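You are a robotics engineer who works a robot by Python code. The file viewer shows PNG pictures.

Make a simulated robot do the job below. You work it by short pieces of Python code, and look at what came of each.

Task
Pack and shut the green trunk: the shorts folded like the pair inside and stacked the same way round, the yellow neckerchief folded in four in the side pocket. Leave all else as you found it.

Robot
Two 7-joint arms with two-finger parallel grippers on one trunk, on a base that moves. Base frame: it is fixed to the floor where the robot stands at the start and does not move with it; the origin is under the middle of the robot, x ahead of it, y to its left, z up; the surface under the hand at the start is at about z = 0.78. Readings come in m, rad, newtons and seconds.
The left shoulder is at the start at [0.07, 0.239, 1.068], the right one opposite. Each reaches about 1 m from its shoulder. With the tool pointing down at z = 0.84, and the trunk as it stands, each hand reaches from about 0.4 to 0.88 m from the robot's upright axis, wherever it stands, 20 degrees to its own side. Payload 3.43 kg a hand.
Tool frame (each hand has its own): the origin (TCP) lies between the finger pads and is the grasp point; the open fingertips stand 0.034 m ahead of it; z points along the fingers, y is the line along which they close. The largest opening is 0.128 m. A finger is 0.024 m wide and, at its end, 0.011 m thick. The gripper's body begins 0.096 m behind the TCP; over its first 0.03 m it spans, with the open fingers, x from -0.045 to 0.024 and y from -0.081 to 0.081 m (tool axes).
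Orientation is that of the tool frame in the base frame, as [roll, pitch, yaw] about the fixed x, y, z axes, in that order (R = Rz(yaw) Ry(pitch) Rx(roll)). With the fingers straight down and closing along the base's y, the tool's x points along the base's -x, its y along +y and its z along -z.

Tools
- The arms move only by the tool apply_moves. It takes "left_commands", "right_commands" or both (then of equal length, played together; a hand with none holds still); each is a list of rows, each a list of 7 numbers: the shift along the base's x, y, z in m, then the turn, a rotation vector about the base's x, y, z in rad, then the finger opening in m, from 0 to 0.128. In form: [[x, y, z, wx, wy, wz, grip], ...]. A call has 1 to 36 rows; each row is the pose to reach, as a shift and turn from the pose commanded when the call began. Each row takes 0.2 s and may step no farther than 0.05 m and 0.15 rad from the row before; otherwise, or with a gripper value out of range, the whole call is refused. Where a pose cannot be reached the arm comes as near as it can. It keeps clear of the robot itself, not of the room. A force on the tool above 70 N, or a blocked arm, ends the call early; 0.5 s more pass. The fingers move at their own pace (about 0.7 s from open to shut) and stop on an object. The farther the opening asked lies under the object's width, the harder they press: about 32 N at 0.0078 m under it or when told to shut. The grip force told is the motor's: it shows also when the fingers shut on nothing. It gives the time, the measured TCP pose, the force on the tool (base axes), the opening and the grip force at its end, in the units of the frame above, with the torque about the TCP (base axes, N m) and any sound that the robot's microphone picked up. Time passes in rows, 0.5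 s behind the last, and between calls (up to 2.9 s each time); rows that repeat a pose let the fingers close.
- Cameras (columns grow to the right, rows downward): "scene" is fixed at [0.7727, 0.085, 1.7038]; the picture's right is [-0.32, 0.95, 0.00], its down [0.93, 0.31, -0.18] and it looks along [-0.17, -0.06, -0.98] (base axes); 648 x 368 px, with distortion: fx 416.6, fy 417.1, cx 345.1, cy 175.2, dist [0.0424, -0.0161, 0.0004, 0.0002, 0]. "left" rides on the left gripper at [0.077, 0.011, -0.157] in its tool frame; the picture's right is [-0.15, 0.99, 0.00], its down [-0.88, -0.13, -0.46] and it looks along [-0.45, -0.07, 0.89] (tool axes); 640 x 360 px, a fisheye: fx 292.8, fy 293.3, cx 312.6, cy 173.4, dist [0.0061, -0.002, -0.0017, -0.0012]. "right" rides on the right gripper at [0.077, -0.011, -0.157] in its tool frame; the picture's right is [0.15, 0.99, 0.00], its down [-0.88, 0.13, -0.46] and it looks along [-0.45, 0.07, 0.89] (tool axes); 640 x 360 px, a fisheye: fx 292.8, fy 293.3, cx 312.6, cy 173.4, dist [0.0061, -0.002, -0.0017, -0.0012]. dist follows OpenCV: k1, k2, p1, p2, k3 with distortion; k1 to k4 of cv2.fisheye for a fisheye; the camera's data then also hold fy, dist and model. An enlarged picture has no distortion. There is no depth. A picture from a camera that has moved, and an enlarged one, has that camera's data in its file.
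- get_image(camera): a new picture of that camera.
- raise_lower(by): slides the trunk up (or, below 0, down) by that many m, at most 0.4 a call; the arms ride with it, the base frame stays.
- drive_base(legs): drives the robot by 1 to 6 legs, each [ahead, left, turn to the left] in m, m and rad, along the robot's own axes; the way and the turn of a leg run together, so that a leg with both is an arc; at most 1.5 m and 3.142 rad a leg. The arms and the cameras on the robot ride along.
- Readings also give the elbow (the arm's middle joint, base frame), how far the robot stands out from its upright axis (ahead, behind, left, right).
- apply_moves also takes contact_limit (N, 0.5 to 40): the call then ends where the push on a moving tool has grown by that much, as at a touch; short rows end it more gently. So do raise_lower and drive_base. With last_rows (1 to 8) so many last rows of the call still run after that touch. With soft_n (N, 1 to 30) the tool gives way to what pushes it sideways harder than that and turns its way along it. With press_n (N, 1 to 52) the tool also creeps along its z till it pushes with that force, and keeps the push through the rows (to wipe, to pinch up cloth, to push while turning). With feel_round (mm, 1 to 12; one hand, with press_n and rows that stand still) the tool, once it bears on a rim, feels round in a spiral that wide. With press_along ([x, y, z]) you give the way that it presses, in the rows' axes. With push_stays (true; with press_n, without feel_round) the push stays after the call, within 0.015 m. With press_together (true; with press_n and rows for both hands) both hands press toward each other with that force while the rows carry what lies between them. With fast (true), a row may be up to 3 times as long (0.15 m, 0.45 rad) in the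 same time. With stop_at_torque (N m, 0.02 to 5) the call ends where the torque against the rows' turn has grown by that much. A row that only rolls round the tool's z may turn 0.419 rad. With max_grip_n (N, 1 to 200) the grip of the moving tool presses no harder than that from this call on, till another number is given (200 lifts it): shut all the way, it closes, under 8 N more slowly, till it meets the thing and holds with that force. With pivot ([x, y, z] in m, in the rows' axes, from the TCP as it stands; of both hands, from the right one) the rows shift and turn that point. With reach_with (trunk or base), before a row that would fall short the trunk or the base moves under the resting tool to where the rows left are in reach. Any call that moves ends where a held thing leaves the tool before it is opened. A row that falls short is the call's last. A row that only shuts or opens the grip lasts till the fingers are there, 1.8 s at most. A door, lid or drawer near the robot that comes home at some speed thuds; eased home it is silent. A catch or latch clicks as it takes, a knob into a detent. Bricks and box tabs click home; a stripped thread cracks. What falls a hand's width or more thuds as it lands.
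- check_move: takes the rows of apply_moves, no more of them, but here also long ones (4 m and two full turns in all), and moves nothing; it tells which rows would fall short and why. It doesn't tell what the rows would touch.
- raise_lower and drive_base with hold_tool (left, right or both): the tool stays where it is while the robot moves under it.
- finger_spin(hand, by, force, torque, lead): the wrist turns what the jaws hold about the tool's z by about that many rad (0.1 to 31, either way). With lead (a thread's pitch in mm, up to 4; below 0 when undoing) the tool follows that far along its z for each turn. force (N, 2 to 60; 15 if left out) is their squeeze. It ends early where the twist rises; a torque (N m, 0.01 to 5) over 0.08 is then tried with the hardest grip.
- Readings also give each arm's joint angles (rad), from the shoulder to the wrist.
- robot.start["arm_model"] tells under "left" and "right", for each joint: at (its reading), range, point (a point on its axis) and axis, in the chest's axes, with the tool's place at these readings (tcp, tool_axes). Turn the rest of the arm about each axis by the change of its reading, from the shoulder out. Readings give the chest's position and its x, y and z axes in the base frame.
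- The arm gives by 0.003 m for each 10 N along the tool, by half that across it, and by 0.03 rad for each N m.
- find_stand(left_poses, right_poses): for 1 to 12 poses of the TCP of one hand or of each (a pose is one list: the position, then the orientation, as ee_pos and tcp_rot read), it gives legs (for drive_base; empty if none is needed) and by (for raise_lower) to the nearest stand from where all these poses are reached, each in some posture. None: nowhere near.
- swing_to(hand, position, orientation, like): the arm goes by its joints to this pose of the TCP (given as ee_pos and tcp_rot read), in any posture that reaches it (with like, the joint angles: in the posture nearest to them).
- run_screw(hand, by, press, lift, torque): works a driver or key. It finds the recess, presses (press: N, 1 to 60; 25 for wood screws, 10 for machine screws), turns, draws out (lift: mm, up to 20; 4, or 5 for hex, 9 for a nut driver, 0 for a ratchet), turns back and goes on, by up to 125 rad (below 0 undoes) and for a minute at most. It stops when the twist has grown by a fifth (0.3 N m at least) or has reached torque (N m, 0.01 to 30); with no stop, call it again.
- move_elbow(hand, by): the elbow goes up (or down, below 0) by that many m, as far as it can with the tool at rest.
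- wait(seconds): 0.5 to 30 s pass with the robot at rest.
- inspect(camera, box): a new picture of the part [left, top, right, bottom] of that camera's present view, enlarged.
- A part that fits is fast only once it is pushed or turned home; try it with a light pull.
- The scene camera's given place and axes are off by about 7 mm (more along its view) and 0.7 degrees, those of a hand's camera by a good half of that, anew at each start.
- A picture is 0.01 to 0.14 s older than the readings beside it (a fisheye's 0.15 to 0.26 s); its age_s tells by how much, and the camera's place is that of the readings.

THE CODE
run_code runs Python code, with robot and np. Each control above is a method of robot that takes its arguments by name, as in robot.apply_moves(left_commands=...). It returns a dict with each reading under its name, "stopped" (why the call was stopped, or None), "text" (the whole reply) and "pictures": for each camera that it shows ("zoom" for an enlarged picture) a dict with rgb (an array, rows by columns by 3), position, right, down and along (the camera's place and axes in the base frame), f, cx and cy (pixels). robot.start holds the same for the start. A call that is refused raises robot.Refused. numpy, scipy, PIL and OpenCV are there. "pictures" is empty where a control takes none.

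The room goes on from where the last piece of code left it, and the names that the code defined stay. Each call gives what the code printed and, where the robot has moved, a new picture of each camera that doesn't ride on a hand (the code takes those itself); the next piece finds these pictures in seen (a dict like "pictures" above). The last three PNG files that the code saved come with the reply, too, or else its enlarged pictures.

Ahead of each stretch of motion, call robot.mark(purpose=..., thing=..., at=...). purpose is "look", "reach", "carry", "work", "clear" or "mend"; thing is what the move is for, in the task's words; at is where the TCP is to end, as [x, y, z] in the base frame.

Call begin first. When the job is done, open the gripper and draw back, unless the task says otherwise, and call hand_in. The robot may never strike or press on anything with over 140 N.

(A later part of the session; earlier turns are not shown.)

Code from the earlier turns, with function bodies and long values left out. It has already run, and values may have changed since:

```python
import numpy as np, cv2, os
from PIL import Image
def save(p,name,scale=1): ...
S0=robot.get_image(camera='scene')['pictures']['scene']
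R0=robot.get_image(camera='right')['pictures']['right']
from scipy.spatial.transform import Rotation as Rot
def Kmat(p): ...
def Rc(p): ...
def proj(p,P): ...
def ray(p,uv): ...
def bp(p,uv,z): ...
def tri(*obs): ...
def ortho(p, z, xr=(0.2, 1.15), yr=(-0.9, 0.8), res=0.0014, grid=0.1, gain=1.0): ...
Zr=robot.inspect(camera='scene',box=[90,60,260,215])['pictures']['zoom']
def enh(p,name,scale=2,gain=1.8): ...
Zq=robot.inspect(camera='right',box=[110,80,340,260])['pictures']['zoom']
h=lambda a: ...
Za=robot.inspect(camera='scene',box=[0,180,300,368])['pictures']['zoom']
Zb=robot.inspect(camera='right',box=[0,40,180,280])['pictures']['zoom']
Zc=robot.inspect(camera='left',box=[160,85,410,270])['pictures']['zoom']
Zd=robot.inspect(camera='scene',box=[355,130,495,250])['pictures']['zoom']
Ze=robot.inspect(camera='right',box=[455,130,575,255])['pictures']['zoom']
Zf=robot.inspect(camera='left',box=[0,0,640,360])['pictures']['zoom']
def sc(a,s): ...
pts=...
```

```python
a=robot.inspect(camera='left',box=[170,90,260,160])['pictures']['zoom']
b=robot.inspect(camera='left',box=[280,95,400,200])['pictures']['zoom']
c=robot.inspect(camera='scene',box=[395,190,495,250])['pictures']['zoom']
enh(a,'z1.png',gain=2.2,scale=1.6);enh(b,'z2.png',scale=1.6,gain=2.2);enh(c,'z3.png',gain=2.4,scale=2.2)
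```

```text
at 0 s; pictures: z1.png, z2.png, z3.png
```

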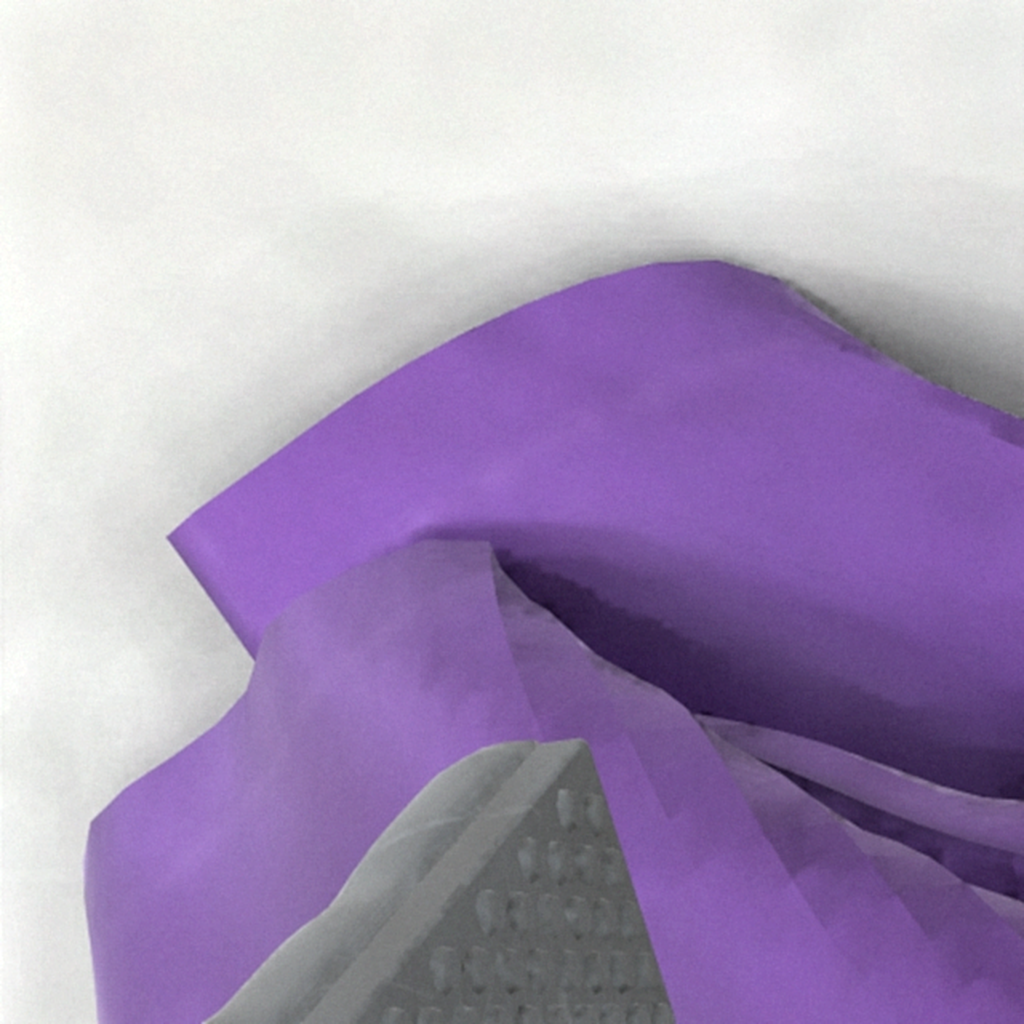

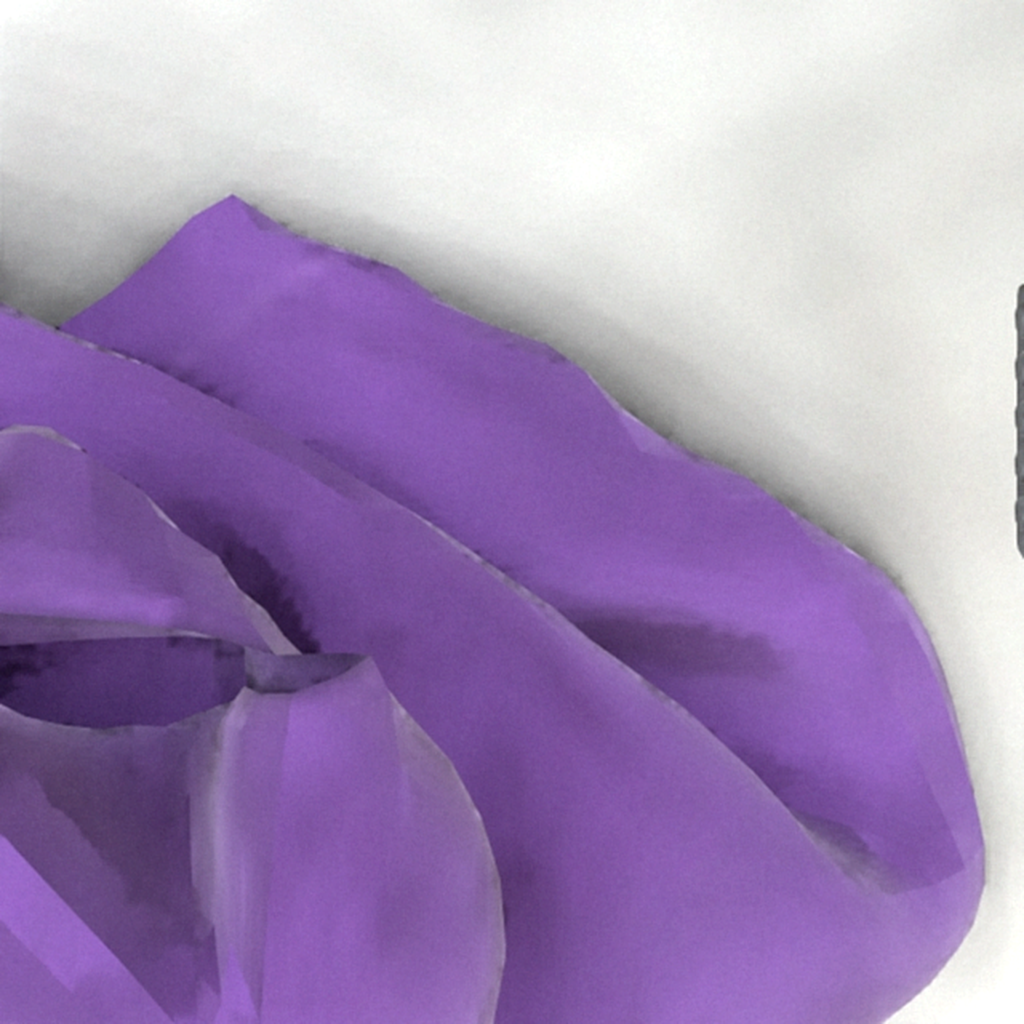

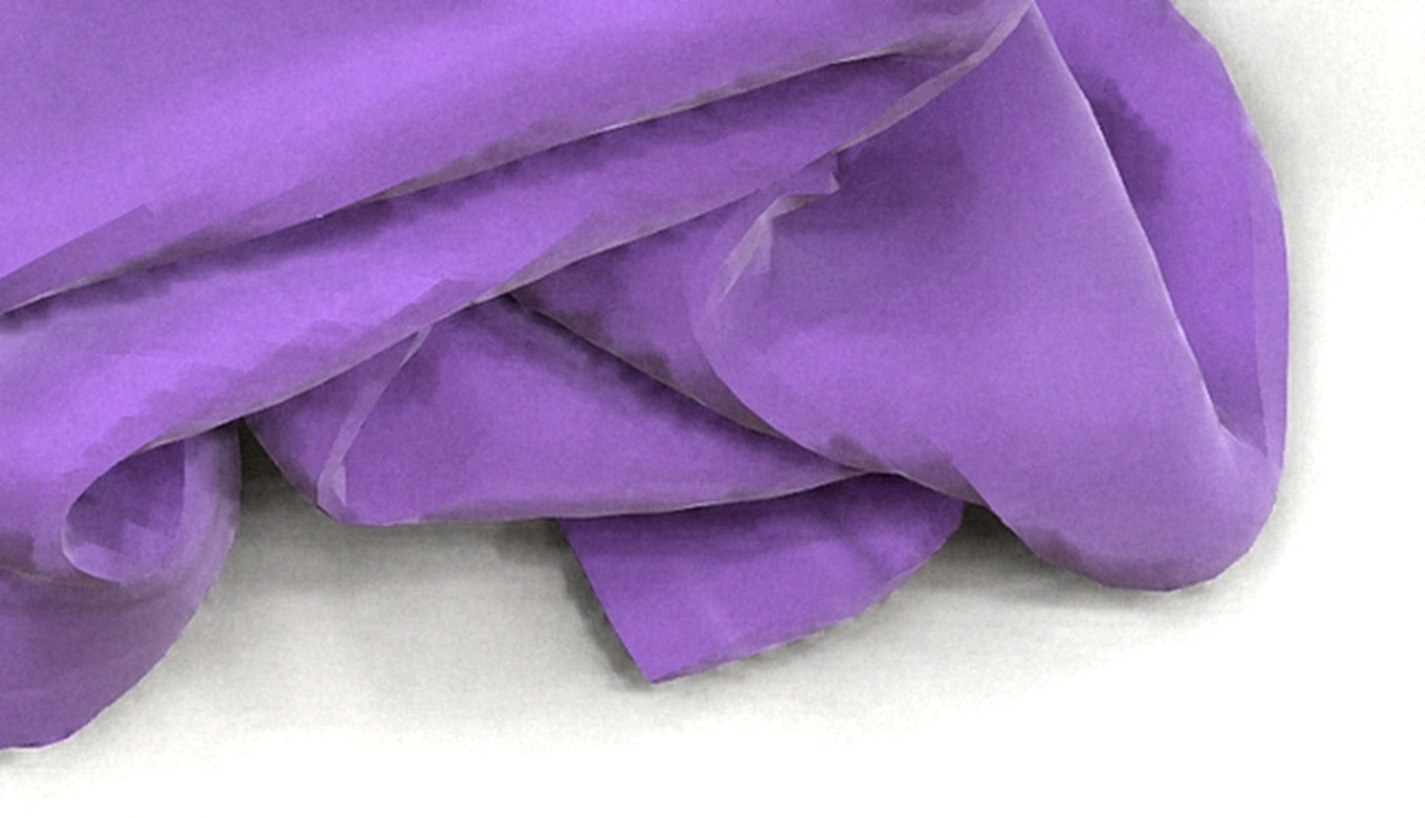

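```python
from scipy.interpolate import PchipInterpolator
TH=np.radians(13.0); U=np.array([np.cos(TH),np.sin(TH),0]); V=np.array([-np.sin(TH),np.cos(TH),0]); EZ=np.array([0,0,1.])
def T(u,v,z): return U*u+V*v+EZ*z
def uvz(P): P=np.asarray(P); return np.array([P@U,P@V,P[2]])
RD=Rot.from_matrix(np.diag([-1.,1,-1]))
def Rd(yaw=0,lean=0,toward=0):
    # fingers down, hand turned by yaw (deg); fingers lean by 'lean' deg toward heading 'toward' (deg)
    a=np.radians(toward); ax=np.array([np.sin(a),-np.cos(a),0])
    return Rot.from_rotvec(ax*np.radians(lean))*Rot.from_euler('z',yaw,degrees=True)*RD
ST={'r':robot.start}
CMD={}
def sync(r,hands=('left','right')):
    for hd in hands:
        g=CMD[hd][2] if hd in CMD else r[hd+'_gripper_width']
        CMD[hd]=[np.array(r[hd+'_ee_pos'],float),Rot.from_euler('xyz',r[hd+'_tcp_rot']),g]
sync(robot.start)
def plan(keys,v=0.2,w=0.65,hold=0,ease=2):
    # keys: {hand:[(pos,R,grip),...]} equal lengths; None = as before
    data={}
    for hd,ks in keys.items():
        p0,R0_,g0=CMD[hd]; rows=[np.r_[0,0,0,0,0,0,g0]]
        for k in ks:
            p,R,g=(list(k)+[None,None])[:3]; prev=rows[-1]
            rv=prev[3:6] if R is None else (R*R0_.inv()).as_rotvec()
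            rows.append(np.r_[prev[:3] if p is None else np.asarray(p)-p0,rv,prev[6] if g is None else g])
        data[hd]=np.array(rows)
    seg=np.max([np.maximum.reduce([np.linalg.norm(np.diff(d[:,:3],axis=0),axis=1)/v,np.linalg.norm(np.diff(d[:,3:6],axis=0),axis=1)/w,np.abs(np.diff(d[:,6]))/0.15]) for d in data.values()],axis=0)
    t=np.r_[0,np.cumsum(np.maximum(seg,0.02))]
    tt=np.linspace(0,t[-1],800)
    dense={hd:(PchipInterpolator(t,d)(tt) if len(t)>2 else np.array([np.interp(tt,t,d[:,j]) for j in range(7)]).T) for hd,d in data.items()}
    ds=np.max([np.maximum.reduce([np.linalg.norm(np.diff(d[:,:3],axis=0),axis=1)/v,np.linalg.norm(np.diff(d[:,3:6],axis=0),axis=1)/w,np.abs(np.diff(d[:,6]))/0.15]) for d in dense.values()],axis=0)
    s=np.r_[0,np.cumsum(ds+1e-9)]
    n=1
    while True:
        wts=np.array([min(1,(i+1)/(ease+1),(n-i)/(ease+1)) for i in range(n)])
        if wts.sum()*0.2>=s[-1]-1e-6: break
        n+=1
    ss=np.cumsum(wts)/wts.sum()*s[-1]
    out={}
    for hd,d in dense.items():
        rows=np.array([np.interp(ss,s,d[:,j]) for j in range(7)]).T
        rows[:,6]=np.clip(rows[:,6],0,0.128)
        out[hd+'_commands']=rows.tolist()+[rows[-1].tolist()]*hold
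    return out
def brief(r):
    s='t=%.1f stopped=%s'%(r['time'],r['stopped'])
    for hd in ('left','right'):
        s+='\n %s pos %s uvz %s F %s w %.4f ff %.1f'%(hd,np.array(r[hd+'_ee_pos']),uvz(r[hd+'_ee_pos']),np.array(r[hd+'_force']),r[hd+'_gripper_width'],r[hd+'_finger_force'])
    known=('time','left_','right_','trunk travel','robot x','stands out','chest ')
    ex=[l for l in r['text'].split('\n') if l.strip() and not l.startswith(known)]
    if ex: s+='\n '+' | '.join(ex)
    print(s)
def run(rows,quiet=False,**kw):
    r=robot.apply_moves(**rows,**kw); ST['r']=r
    for hd in ('left','right'):
        if hd+'_commands' in rows:
            last=rows[hd+'_commands'][-1]
            p=CMD[hd][0]+np.array(last[:3]); R=Rot.from_rotvec(last[3:6])*CMD[hd][1]
            CMD[hd]=[p,R,last[6]]
            if r['stopped'] or 'press_n' in kw or 'soft_n' in kw or np.linalg.norm(p-np.array(r[hd+'_ee_pos']))>0.004:
                if not quiet: print(' resync',hd,'off',np.array(r[hd+'_ee_pos'])-p)
                sync(r,(hd,))
    if not quiet: brief(r)
    return r
def go(keys,v=0.2,w=0.65,hold=0,ease=2,**kw):
    return run(plan(keys,v,w,hold,ease),**kw)
def chk(keys,v=0.2,w=0.65):
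    rows=plan(keys,v,w); print(len(list(rows.values())[0]),'rows:',robot.check_move(**rows)['text'])
print(tri((Ze,sc((890,560),1.6)),(Zc,sc((928,715),2)),(Zd,sc((1022,330),2.2))))
print(bp(Zd,sc((372,145),2.2),0.787),bp(Ze,sc((125,318),1.6),0.787),bp(Zc,sc((113,522),2),0.787))
chk({'right':[([0.52,-0.02,1.0],Rd(50),0.08),([0.548,0.085,0.89],Rd(90),0.045)],'left':[([0.52,0.267,0.93],None,0.09),([0.545,0.268,0.875],Rd(0),0.05)]})
```

```text
(array([0.5546, 0.2787, 0.8776]), [0.0027691616573846077, 0.00610747070778867, 0.004225566750931006])
[0.5363 0.0759 0.787 ] [0.5417 0.0771 0.787 ] [0.5271 0.0839 0.787 ]
15 rows: right hand would fall short: row 13, 14, 15 (row 13: joint 7 at its end (1 is at the shoulder); short by 0.007 m and 0.035 rad; another posture of the arm reaches the last pose; with reach_with the robot looks for a place from which the rows are in reach)
at 0 s; pictures: scene
```

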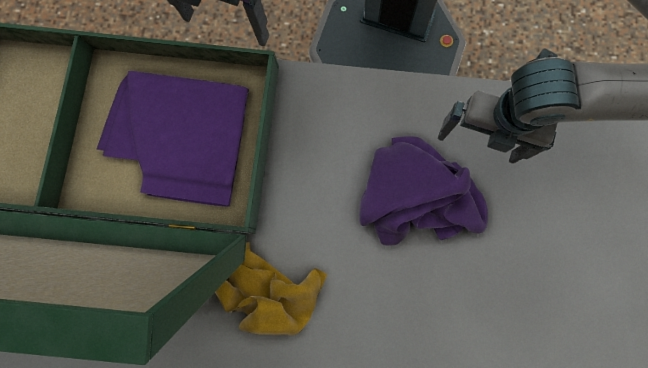

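```python
keys={'right':[([0.515,-0.02,1.0],Rd(35),0.08),([0.547,0.101,0.865],Rd(60),0.04)],'left':[([0.52,0.285,0.945],Rd(0,9,-90),0.09),([0.547,0.284,0.925],Rd(0,18,-90),0.055)]}
chk(keys)
robot.mark(purpose='reach',thing='shorts',at=[0.547,0.101,0.815])
r=go(keys)
def look(cam,box=None,name=None,gain=1.6,scale=1.6):
    p=robot.get_image(camera=cam)['pictures'][cam] if box is None else robot.inspect(camera=cam,box=[int(x) for x in box])['pictures']['zoom']
    if name: enh(p,name,scale=scale,gain=gain)
    return p
def around(cam,P,half=80):
    p=robot.get_image(camera=cam)['pictures'][cam]; c=proj(p,P); H,W=p['rgb'].shape[:2]
    return [max(0,c[0]-half),max(0,c[1]-half),min(W,c[0]+half),min(H,c[1]+half)]
def draw(p,name,pts=(),gain=1.6,scale=1.6,lines=()):
    im=np.clip(p['rgb'].astype(float)*gain,0,255).astype(np.uint8)
    im=cv2.resize(im,None,fx=scale,fy=scale,interpolation=cv2.INTER_CUBIC)
    f=lambda P:tuple(int(round(x)) for x in (proj(p,P)+0.5)*scale-0.5)
    for P in pts: cv2.drawMarker(im,f(P),(0,255,0),cv2.MARKER_CROSS,12,1)
    for ln in lines:
        for a,b in zip(ln[:-1],ln[1:]): cv2.line(im,f(a),f(b),(255,60,60),1,cv2.LINE_AA)
    Image.fromarray(im).save(name)
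def tips(P,R,g):
    # outline of both finger ends for TCP pose
    out=[]
    for s in (-1,1):
        out.append([np.asarray(P)+R.apply([x,s*y,0.034]) for x,y in ((-.012,g/2),(.012,g/2),(.012,g/2+.011),(-.012,g/2+.011),(-.012,g/2))])
    return out
a=look('left',around('left',[0.547,0.27,0.865],100)); b=look('right',around('right',[0.547,0.101,0.785],100))
draw(a,'z1.png',[[0.532,0.268,0.869]],lines=tips([0.547,0.272,0.875],Rd(0,18,-90),0.055))
draw(b,'z2.png',[[0.535,0.079,0.785]],lines=tips([0.547,0.101,0.82],Rd(60),0.04))
```

```text
13 rows: every row is in reach
t=4.3 stopped=None
 left pos [0.5457 0.2838 0.9257] uvz [0.5956 0.1538 0.9257] F [-0.6 -0.2 -0.2] w 0.0540 ff 0.1
 right pos [0.5461 0.1008 0.8661] uvz [ 0.5548 -0.0246  0.8661] F [-0.5  0.7 -0.2] w 0.0396 ff 0.1
 left joints allow a turn about the tool's z of: [3.84, -2.094] | right joints allow a turn about the tool's z of: [6.109, -0.349]
at 4 s; pictures: scene, z1.png, z2.png
```

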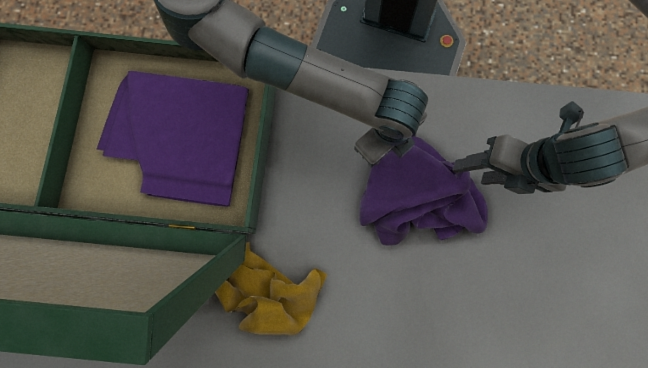

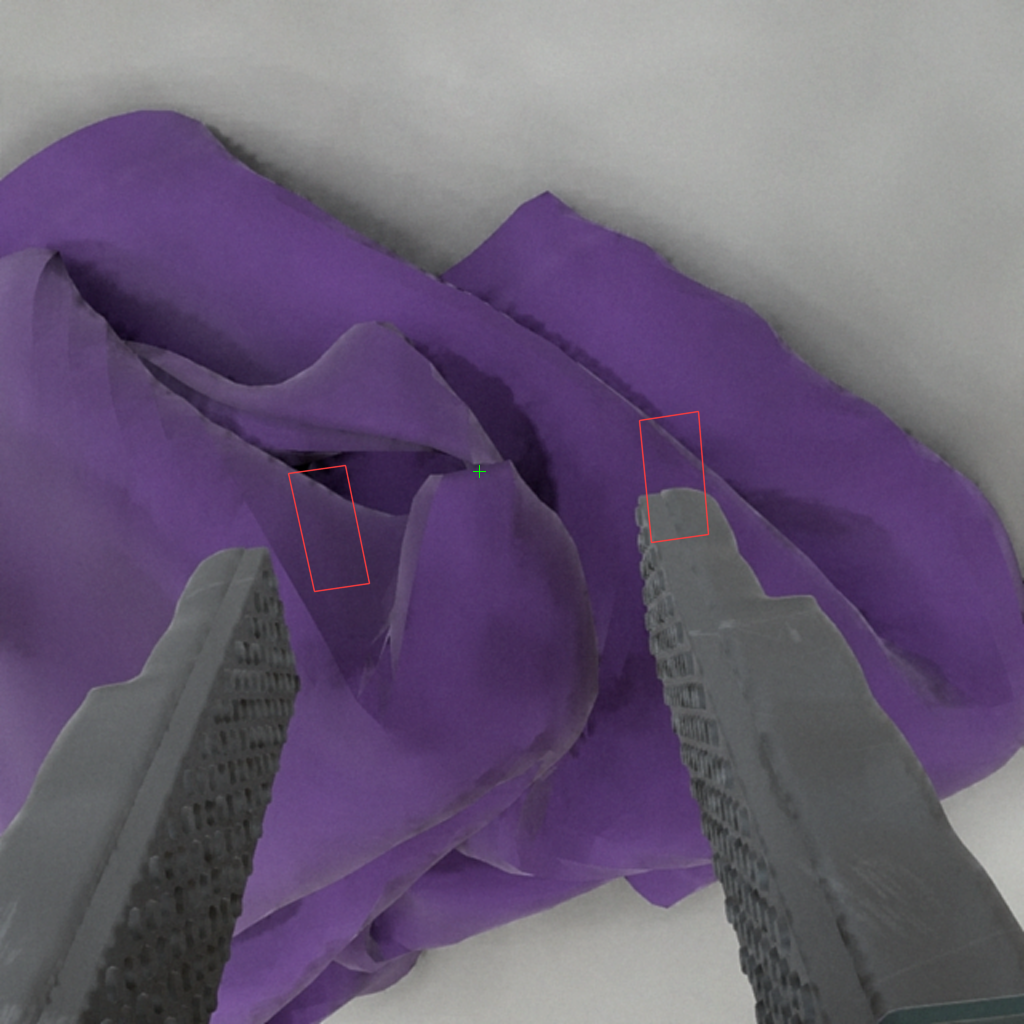

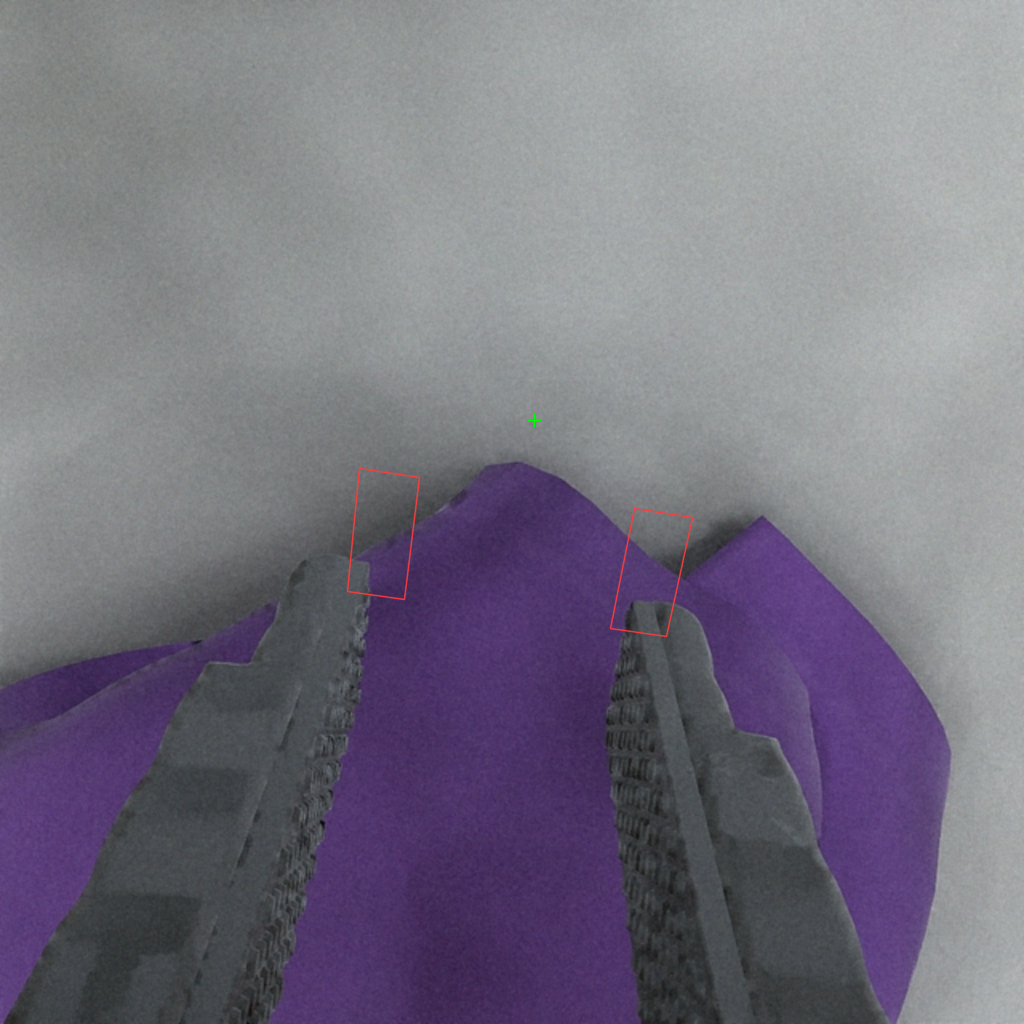

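```python
print(tri((b,sc((505,463),1.6)),(Ze,sc((125,318),1.6)),(Zc,sc((113,522),2))), bp(b,sc((505,463),1.6),0.785))
print('C',tri((b,sc((763,516),1.6)),(Ze,sc((260,214),1.6)),(Zc,sc((151,386),2))))
print('B',tri((a,sc((511,461),1.6)),(Ze,sc((885,497),1.6)),(Zc,sc((852,570),2))))
print('D',tri((a,sc((548,191),1.6)),(Ze,sc((657,287),1.6)),(Zc,sc((778,313),2))))
gA=np.array([0.556,0.104,0.83])
robot.mark(purpose='reach',thing='shorts',at=[0.556,0.104,0.816])
r=go({'right':[(gA,None,0.038)],'left':[([0.549,0.275,0.877],None,0.055)]},v=0.12)
r=go({'right':[([0.556,0.104,0.808],None,None)]},v=0.02,contact_limit=4)
b=look('right',around('right',[0.556,0.104,0.785],90),'z2.png')
a=look('left',around('left',[0.549,0.27,0.865],100),'z1.png')
```

```text
(array([0.5386, 0.0816, 0.782 ]), [0.0055573104724572515, 0.004905592170936399, 0.009480568027406457]) [0.5428 0.0843 0.785 ]
C (array([0.4984, 0.1079, 0.7862]), [0.004414899207096359, 0.0013112436647041467, 0.004483172668508216])
B (array([0.5335, 0.2723, 0.8659]), [0.0018764376704454228, 0.003698773453590863, 0.0018590792920055376])
D (array([0.5017, 0.2607, 0.7812]), [0.0022010938847508792, 0.0036603549960265843, 0.0014820880019314141])
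t=6.0 stopped=None
 left pos [0.548  0.2747 0.8777] uvz [0.5957 0.1444 0.8777] F [0.1 0.2 0. ] w 0.0540 ff 0.1
 right pos [0.5544 0.1038 0.8308] uvz [ 0.5635 -0.0236  0.8308] F [-0.6 -0.2  0.9] w 0.0364 ff 0.0
 left joints allow a turn about the tool's z of: [3.84, -2.094] | right joints allow a turn about the tool's z of: [6.109, -0.175]
 resync right off [-0.0011 -0.0003  0.0118]
t=8.0 stopped=stopped in row 7 (right hand): the force on the tool changed by as much as was asked; the commanded pose now lies on the row's line, as far along as the tool got
 left pos [0.548  0.2747 0.8777] uvz [0.5957 0.1444 0.8777] F [-0.2 -0.1 -0.2] w 0.0540 ff 0.1
 right pos [0.5549 0.1037 0.8198] uvz [ 0.564  -0.0238  0.8198] F [-0.4  0.4  2.8] w 0.0364 ff 0.8
 right joints allow a turn about the tool's z of: [6.109, -0.175] | stopped in row 7 (right hand): the force on the tool changed by as much as was asked; the commanded pose now lies on the row's line, as far along as the tool got
at 8 s; pictures: scene, z2.png, z1.png
```

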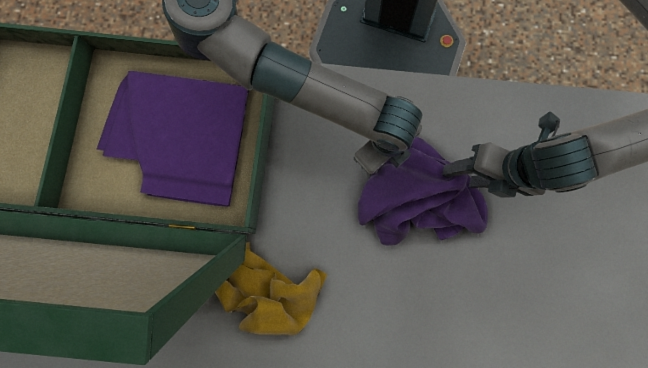

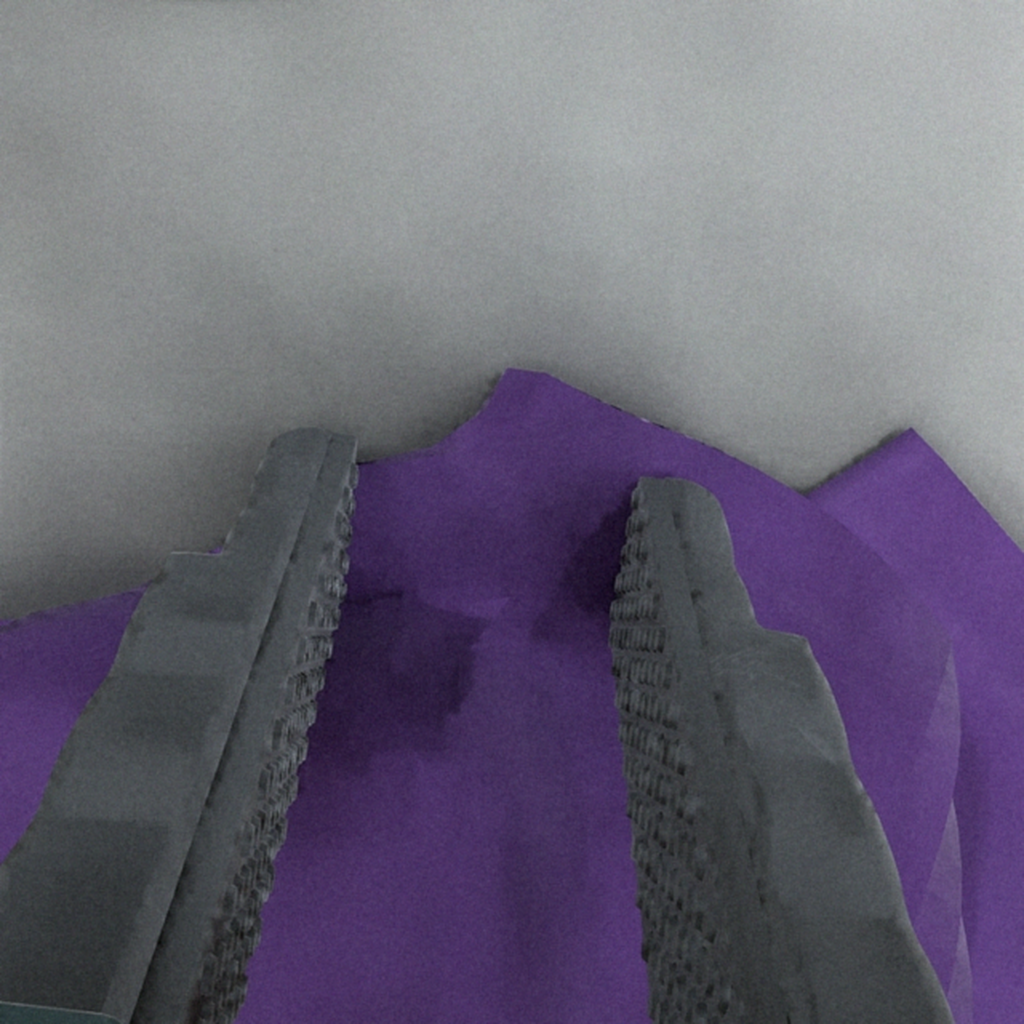

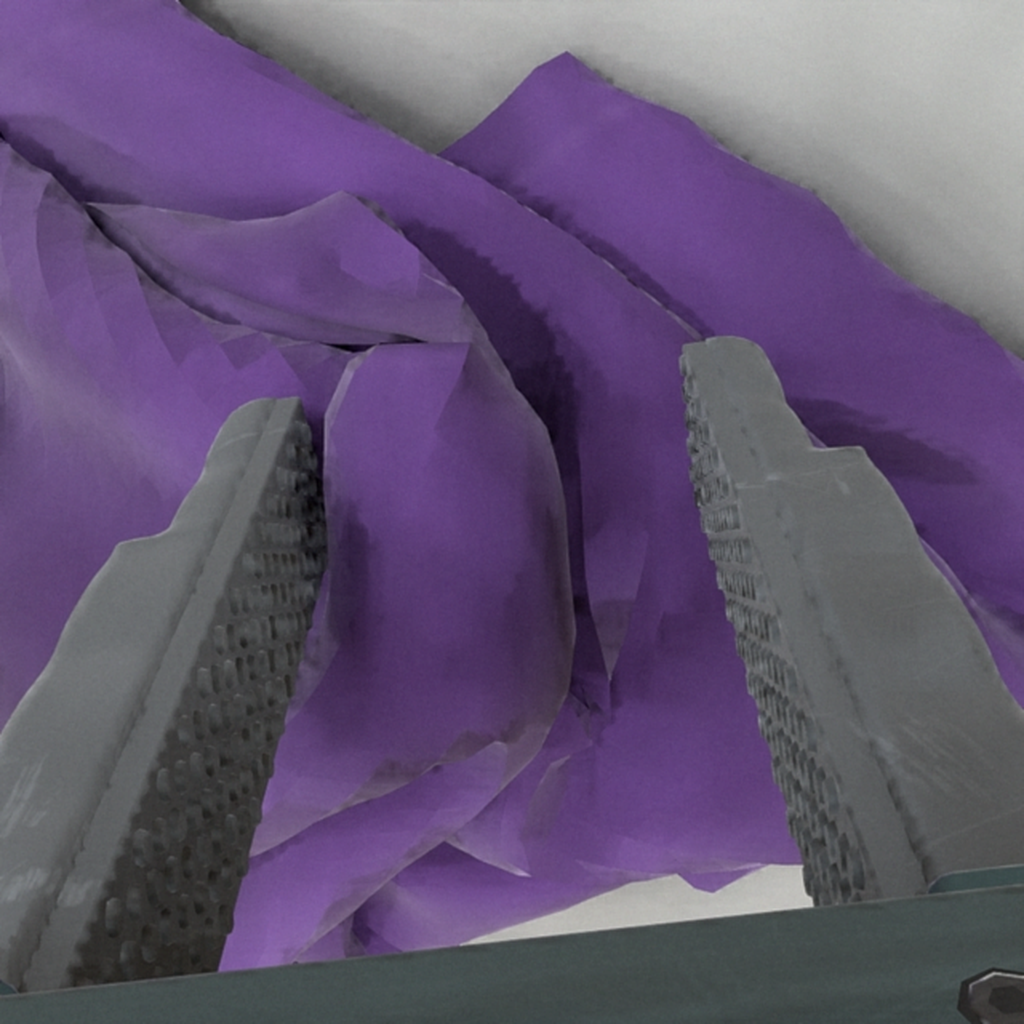

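```python
robot.mark(purpose='work',thing='shorts',at=list(CMD['right'][0]))
r=run({'left_commands':[[0,0,0,0,0,0,0.0]],'right_commands':[[0,0,0,0,0,0,0.0]]})
b=look('right',around('right',[0.556,0.104,0.785],90),'z2.png')
a=look('left',around('left',[0.549,0.27,0.865],100),'z1.png')
```

```text
t=13.1 stopped=None
 left pos [0.5479 0.2743 0.8776] uvz [0.5956 0.144  0.8776] F [-0.3 -1.3 -0.1] w 0.0048 ff 32.1
 right pos [0.5549 0.104  0.8209] uvz [ 0.5641 -0.0235  0.8209] F [ 0.2 -0.1  3.9] w 0.0036 ff 10.0
 left joints allow a turn about the tool's z of: [3.84, -2.094] | right joints allow a turn about the tool's z of: [6.109, -0.175]
at 15 s; pictures: scene, z2.png, z1.png
```

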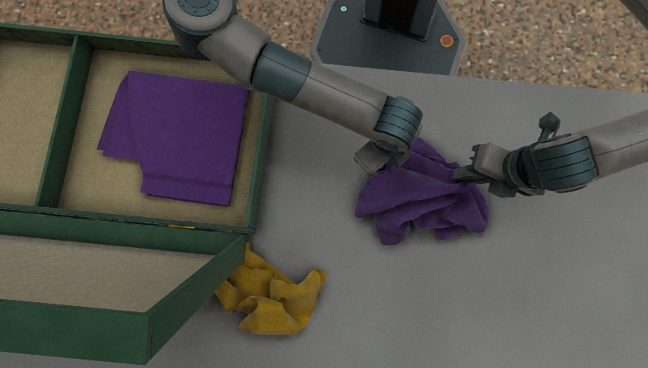

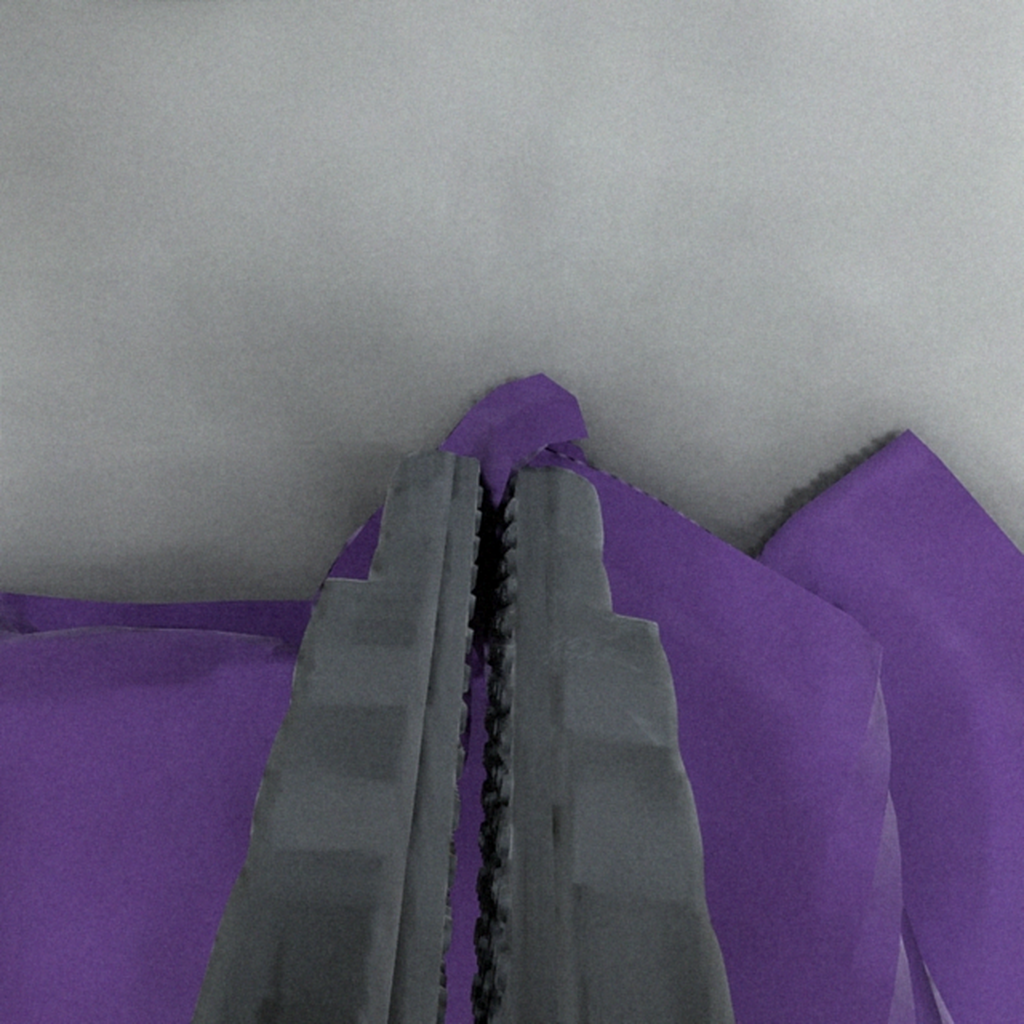

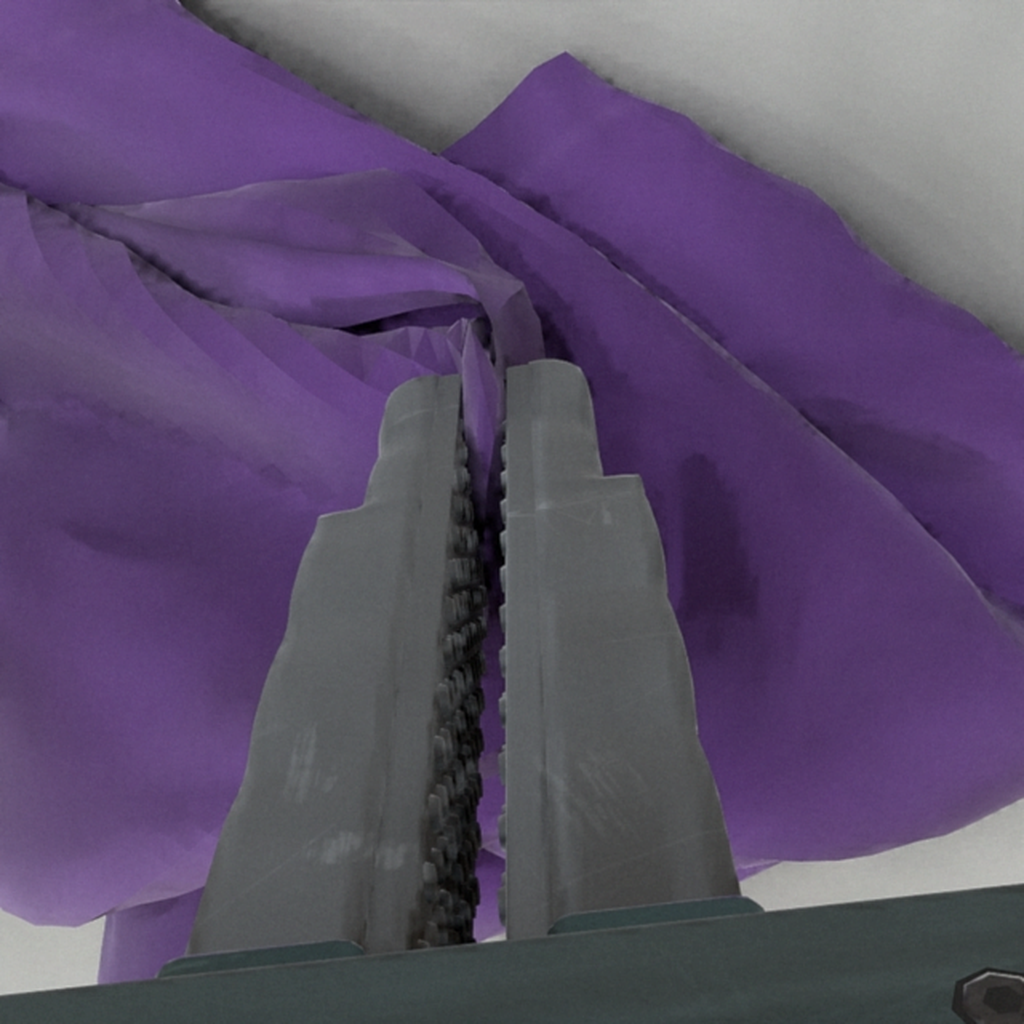

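```python
def pair(u,v,z,sep,lean,yl=0,yr=60,tow=13):
    return (T(u,v+sep/2,z),Rd(yl,lean,tow)),(T(u,v-sep/2,z),Rd(yr,lean,tow))
def two(lst):
    return {'left':[a for a,b in lst],'right':[b for a,b in lst]}
for lean in (0,30,50):
    print(lean)
    chk(two([pair(0.55,0.07,1.0,0.2,lean*0.3,0,50),pair(0.42,0.1,1.35,0.22,lean,0,30)]))
    chk(two([pair(0.55,0.07,1.0,0.2,lean*0.3,0,50),pair(0.42,0.1,1.3,0.22,lean,0,30),pair(0.7,0.1,1.0,0.22,30,0,30),pair(0.92,0.1,0.84,0.22,30,0,30)]),v=0.24)
```

```text
0
17 rows: left hand would fall short: row 16, 17 (row 16: joint 1, 6 at its end (1 is at the shoulder); short by 0.005 m and 0.0 rad; another posture of the arm reaches the last pose; with reach_with the robot looks for a place from which the rows are in reach)
27 rows: right hand would fall short: row 25, 26, 27 (row 25: joint 2 at its end (1 is at the shoulder); short by 0.022 m and 0.0 rad; no clear posture reaches the last pose from here; it does with the base 0.2 m ahead and 0.0 to the left; with reach_with the robot looks for a place from which the rows are in reach)
30
17 rows: every row is in reach
27 rows: right hand would fall short: row 25, 26, 27 (row 25: joint 2 at its end (1 is at the shoulder); short by 0.022 m and 0.0 rad; no clear posture reaches the last pose from here; it does with the base 0.2 m ahead and 0.0 to the left; with reach_with the robot looks for a place from which the rows are in reach)
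50
17 rows: every row is in reach
28 rows: right hand would fall short: row 26, 27, 28 (row 26: joint 2 at its end (1 is at the shoulder); short by 0.023 m and 0.0 rad; no clear posture reaches the last pose from here; it does with the base 0.2 m ahead and 0.0 to the left; with reach_with the robot looks for a place from which the rows are in reach)
at 17 s; pictures: scene
```

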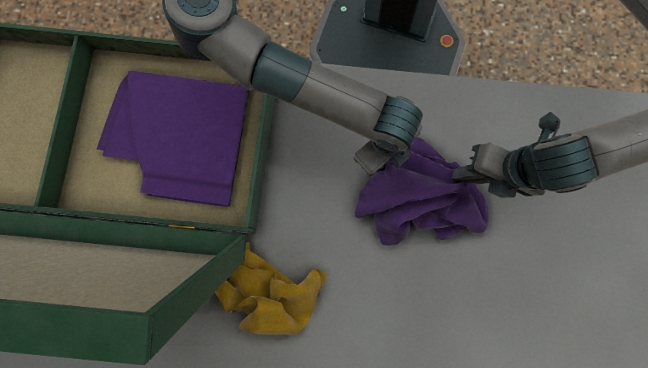

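```python
robot.mark(purpose='work',thing='shorts',at=list(T(0.43,0.0,1.33)))
l,rr=pair(0.58,0.065,0.95,0.185,8,0,55); l=(l[0]+[0,0,0.01],Rd(0,12,-50))
r=go(two([(l,rr),pair(0.52,0.09,1.15,0.21,22,0,40),pair(0.43,0.11,1.33,0.215,35,0,30)]),v=0.18,hold=2)
a=look('left',[0,0,640,360],'z1.png',scale=1.4);b=look('right',[0,0,640,360],'z2.png',scale=1.4)
s=look('scene',[250,0,600,260],'z3.png',scale=2)
```

```text
resync right off [-0.0018  0.0049  0.    ]
t=21.3 stopped=None
 left pos [0.3701 0.305  1.3308] uvz [0.4292 0.2139 1.3308] F [  3.9 -15.5  -2.4] w 0.0052 ff 32.4
 right pos [0.4166 0.1041 1.33  ] uvz [0.4293 0.0077 1.33  ] F [-4.8 15.2 -0.9] w 0.0036 ff 10.3
 left joints allow a turn about the tool's z of: [4.014, -1.92] | right joints allow a turn about the tool's z of: [5.236, -0.873]
at 23 s; pictures: scene, z1.png, z2.png, z3.png
```

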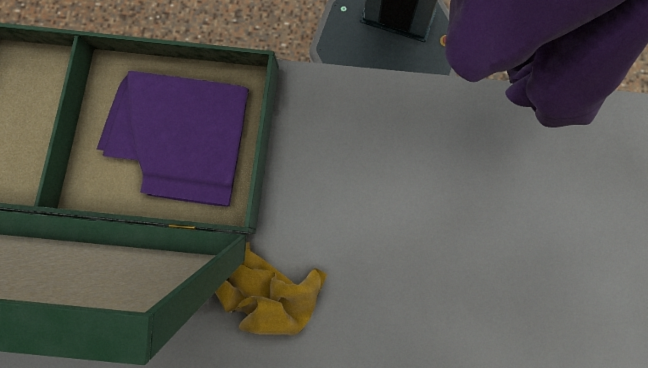

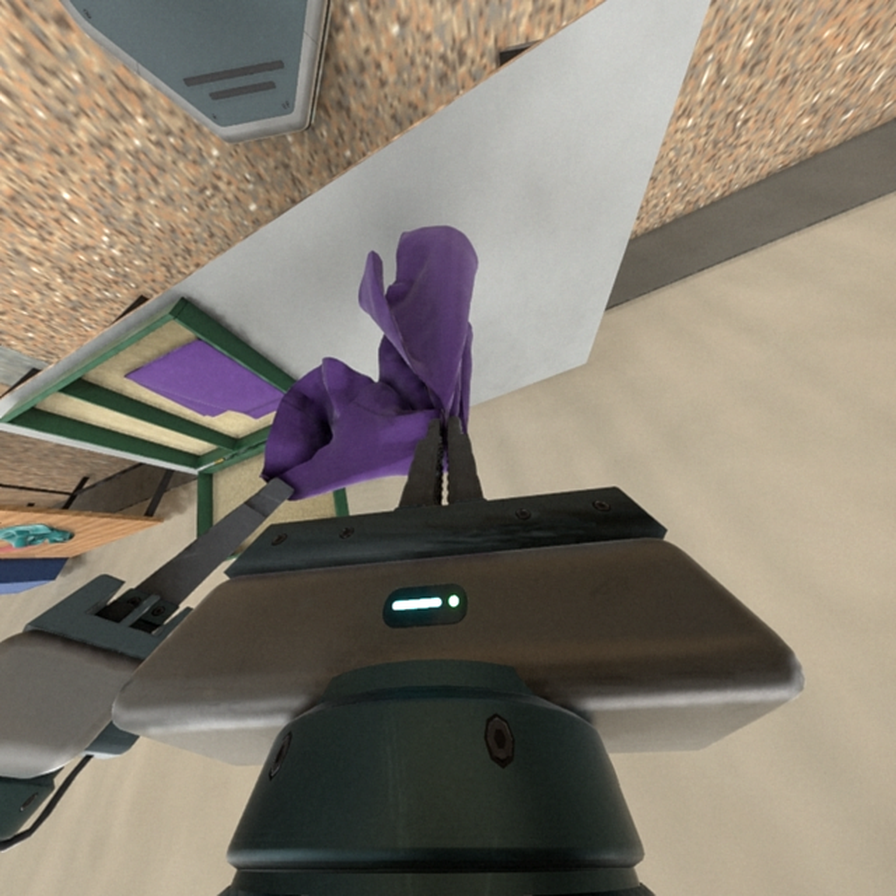

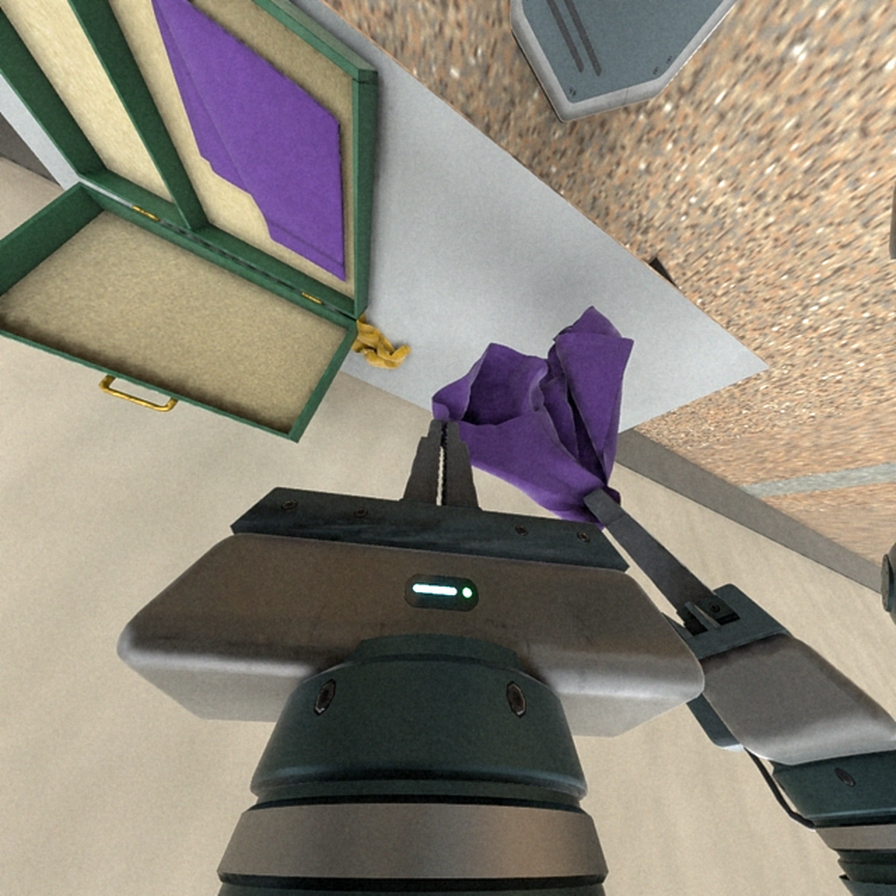

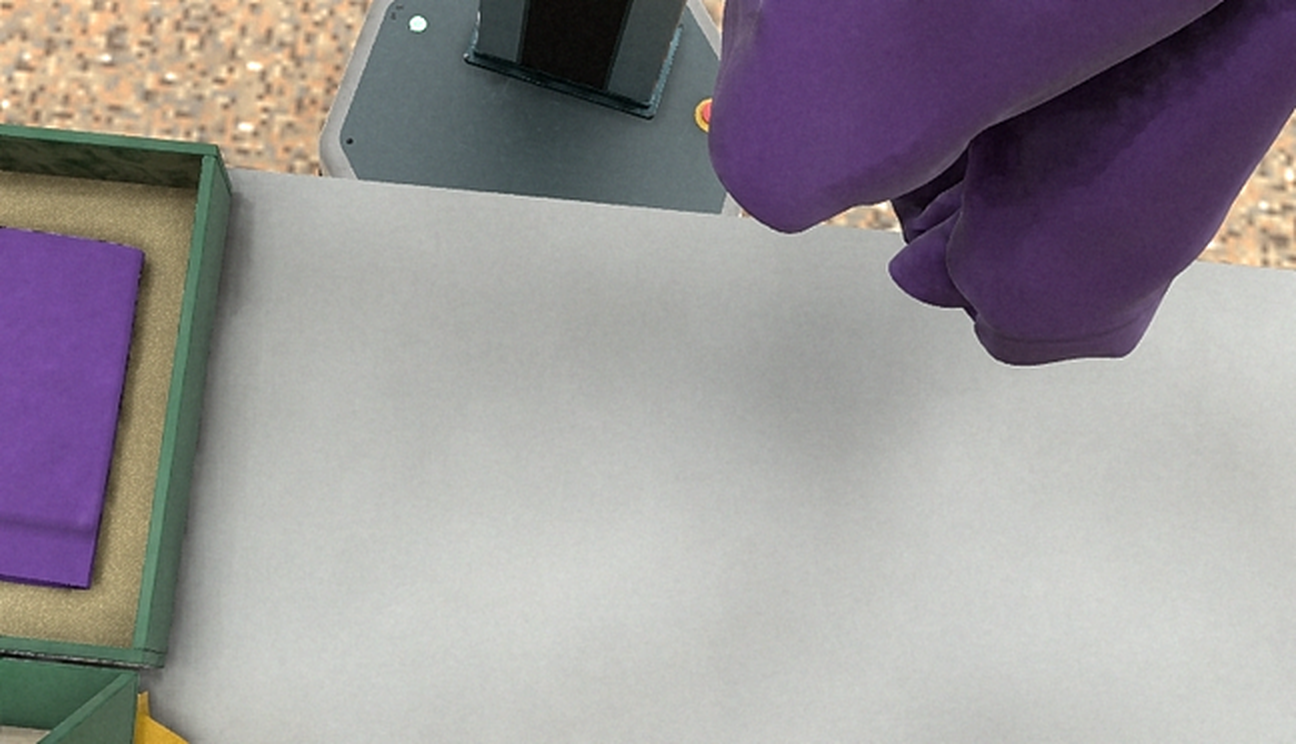

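```python
Pm=T(0.43,0.15,1.0)
a=look('left',around('left',Pm,130),'z1.png',scale=1.8,gain=2.0);b=look('right',around('right',Pm,130),'z2.png',scale=1.8,gain=2.0)
s=look('scene',[430,0,648,140],'z3.png',scale=2,gain=2.4)
Rw=look('right',[0,0,640,360]); Lw=look('left',[0,0,640,360])
```

```text
at 27 s; pictures: z1.png, z2.png, z3.png
```

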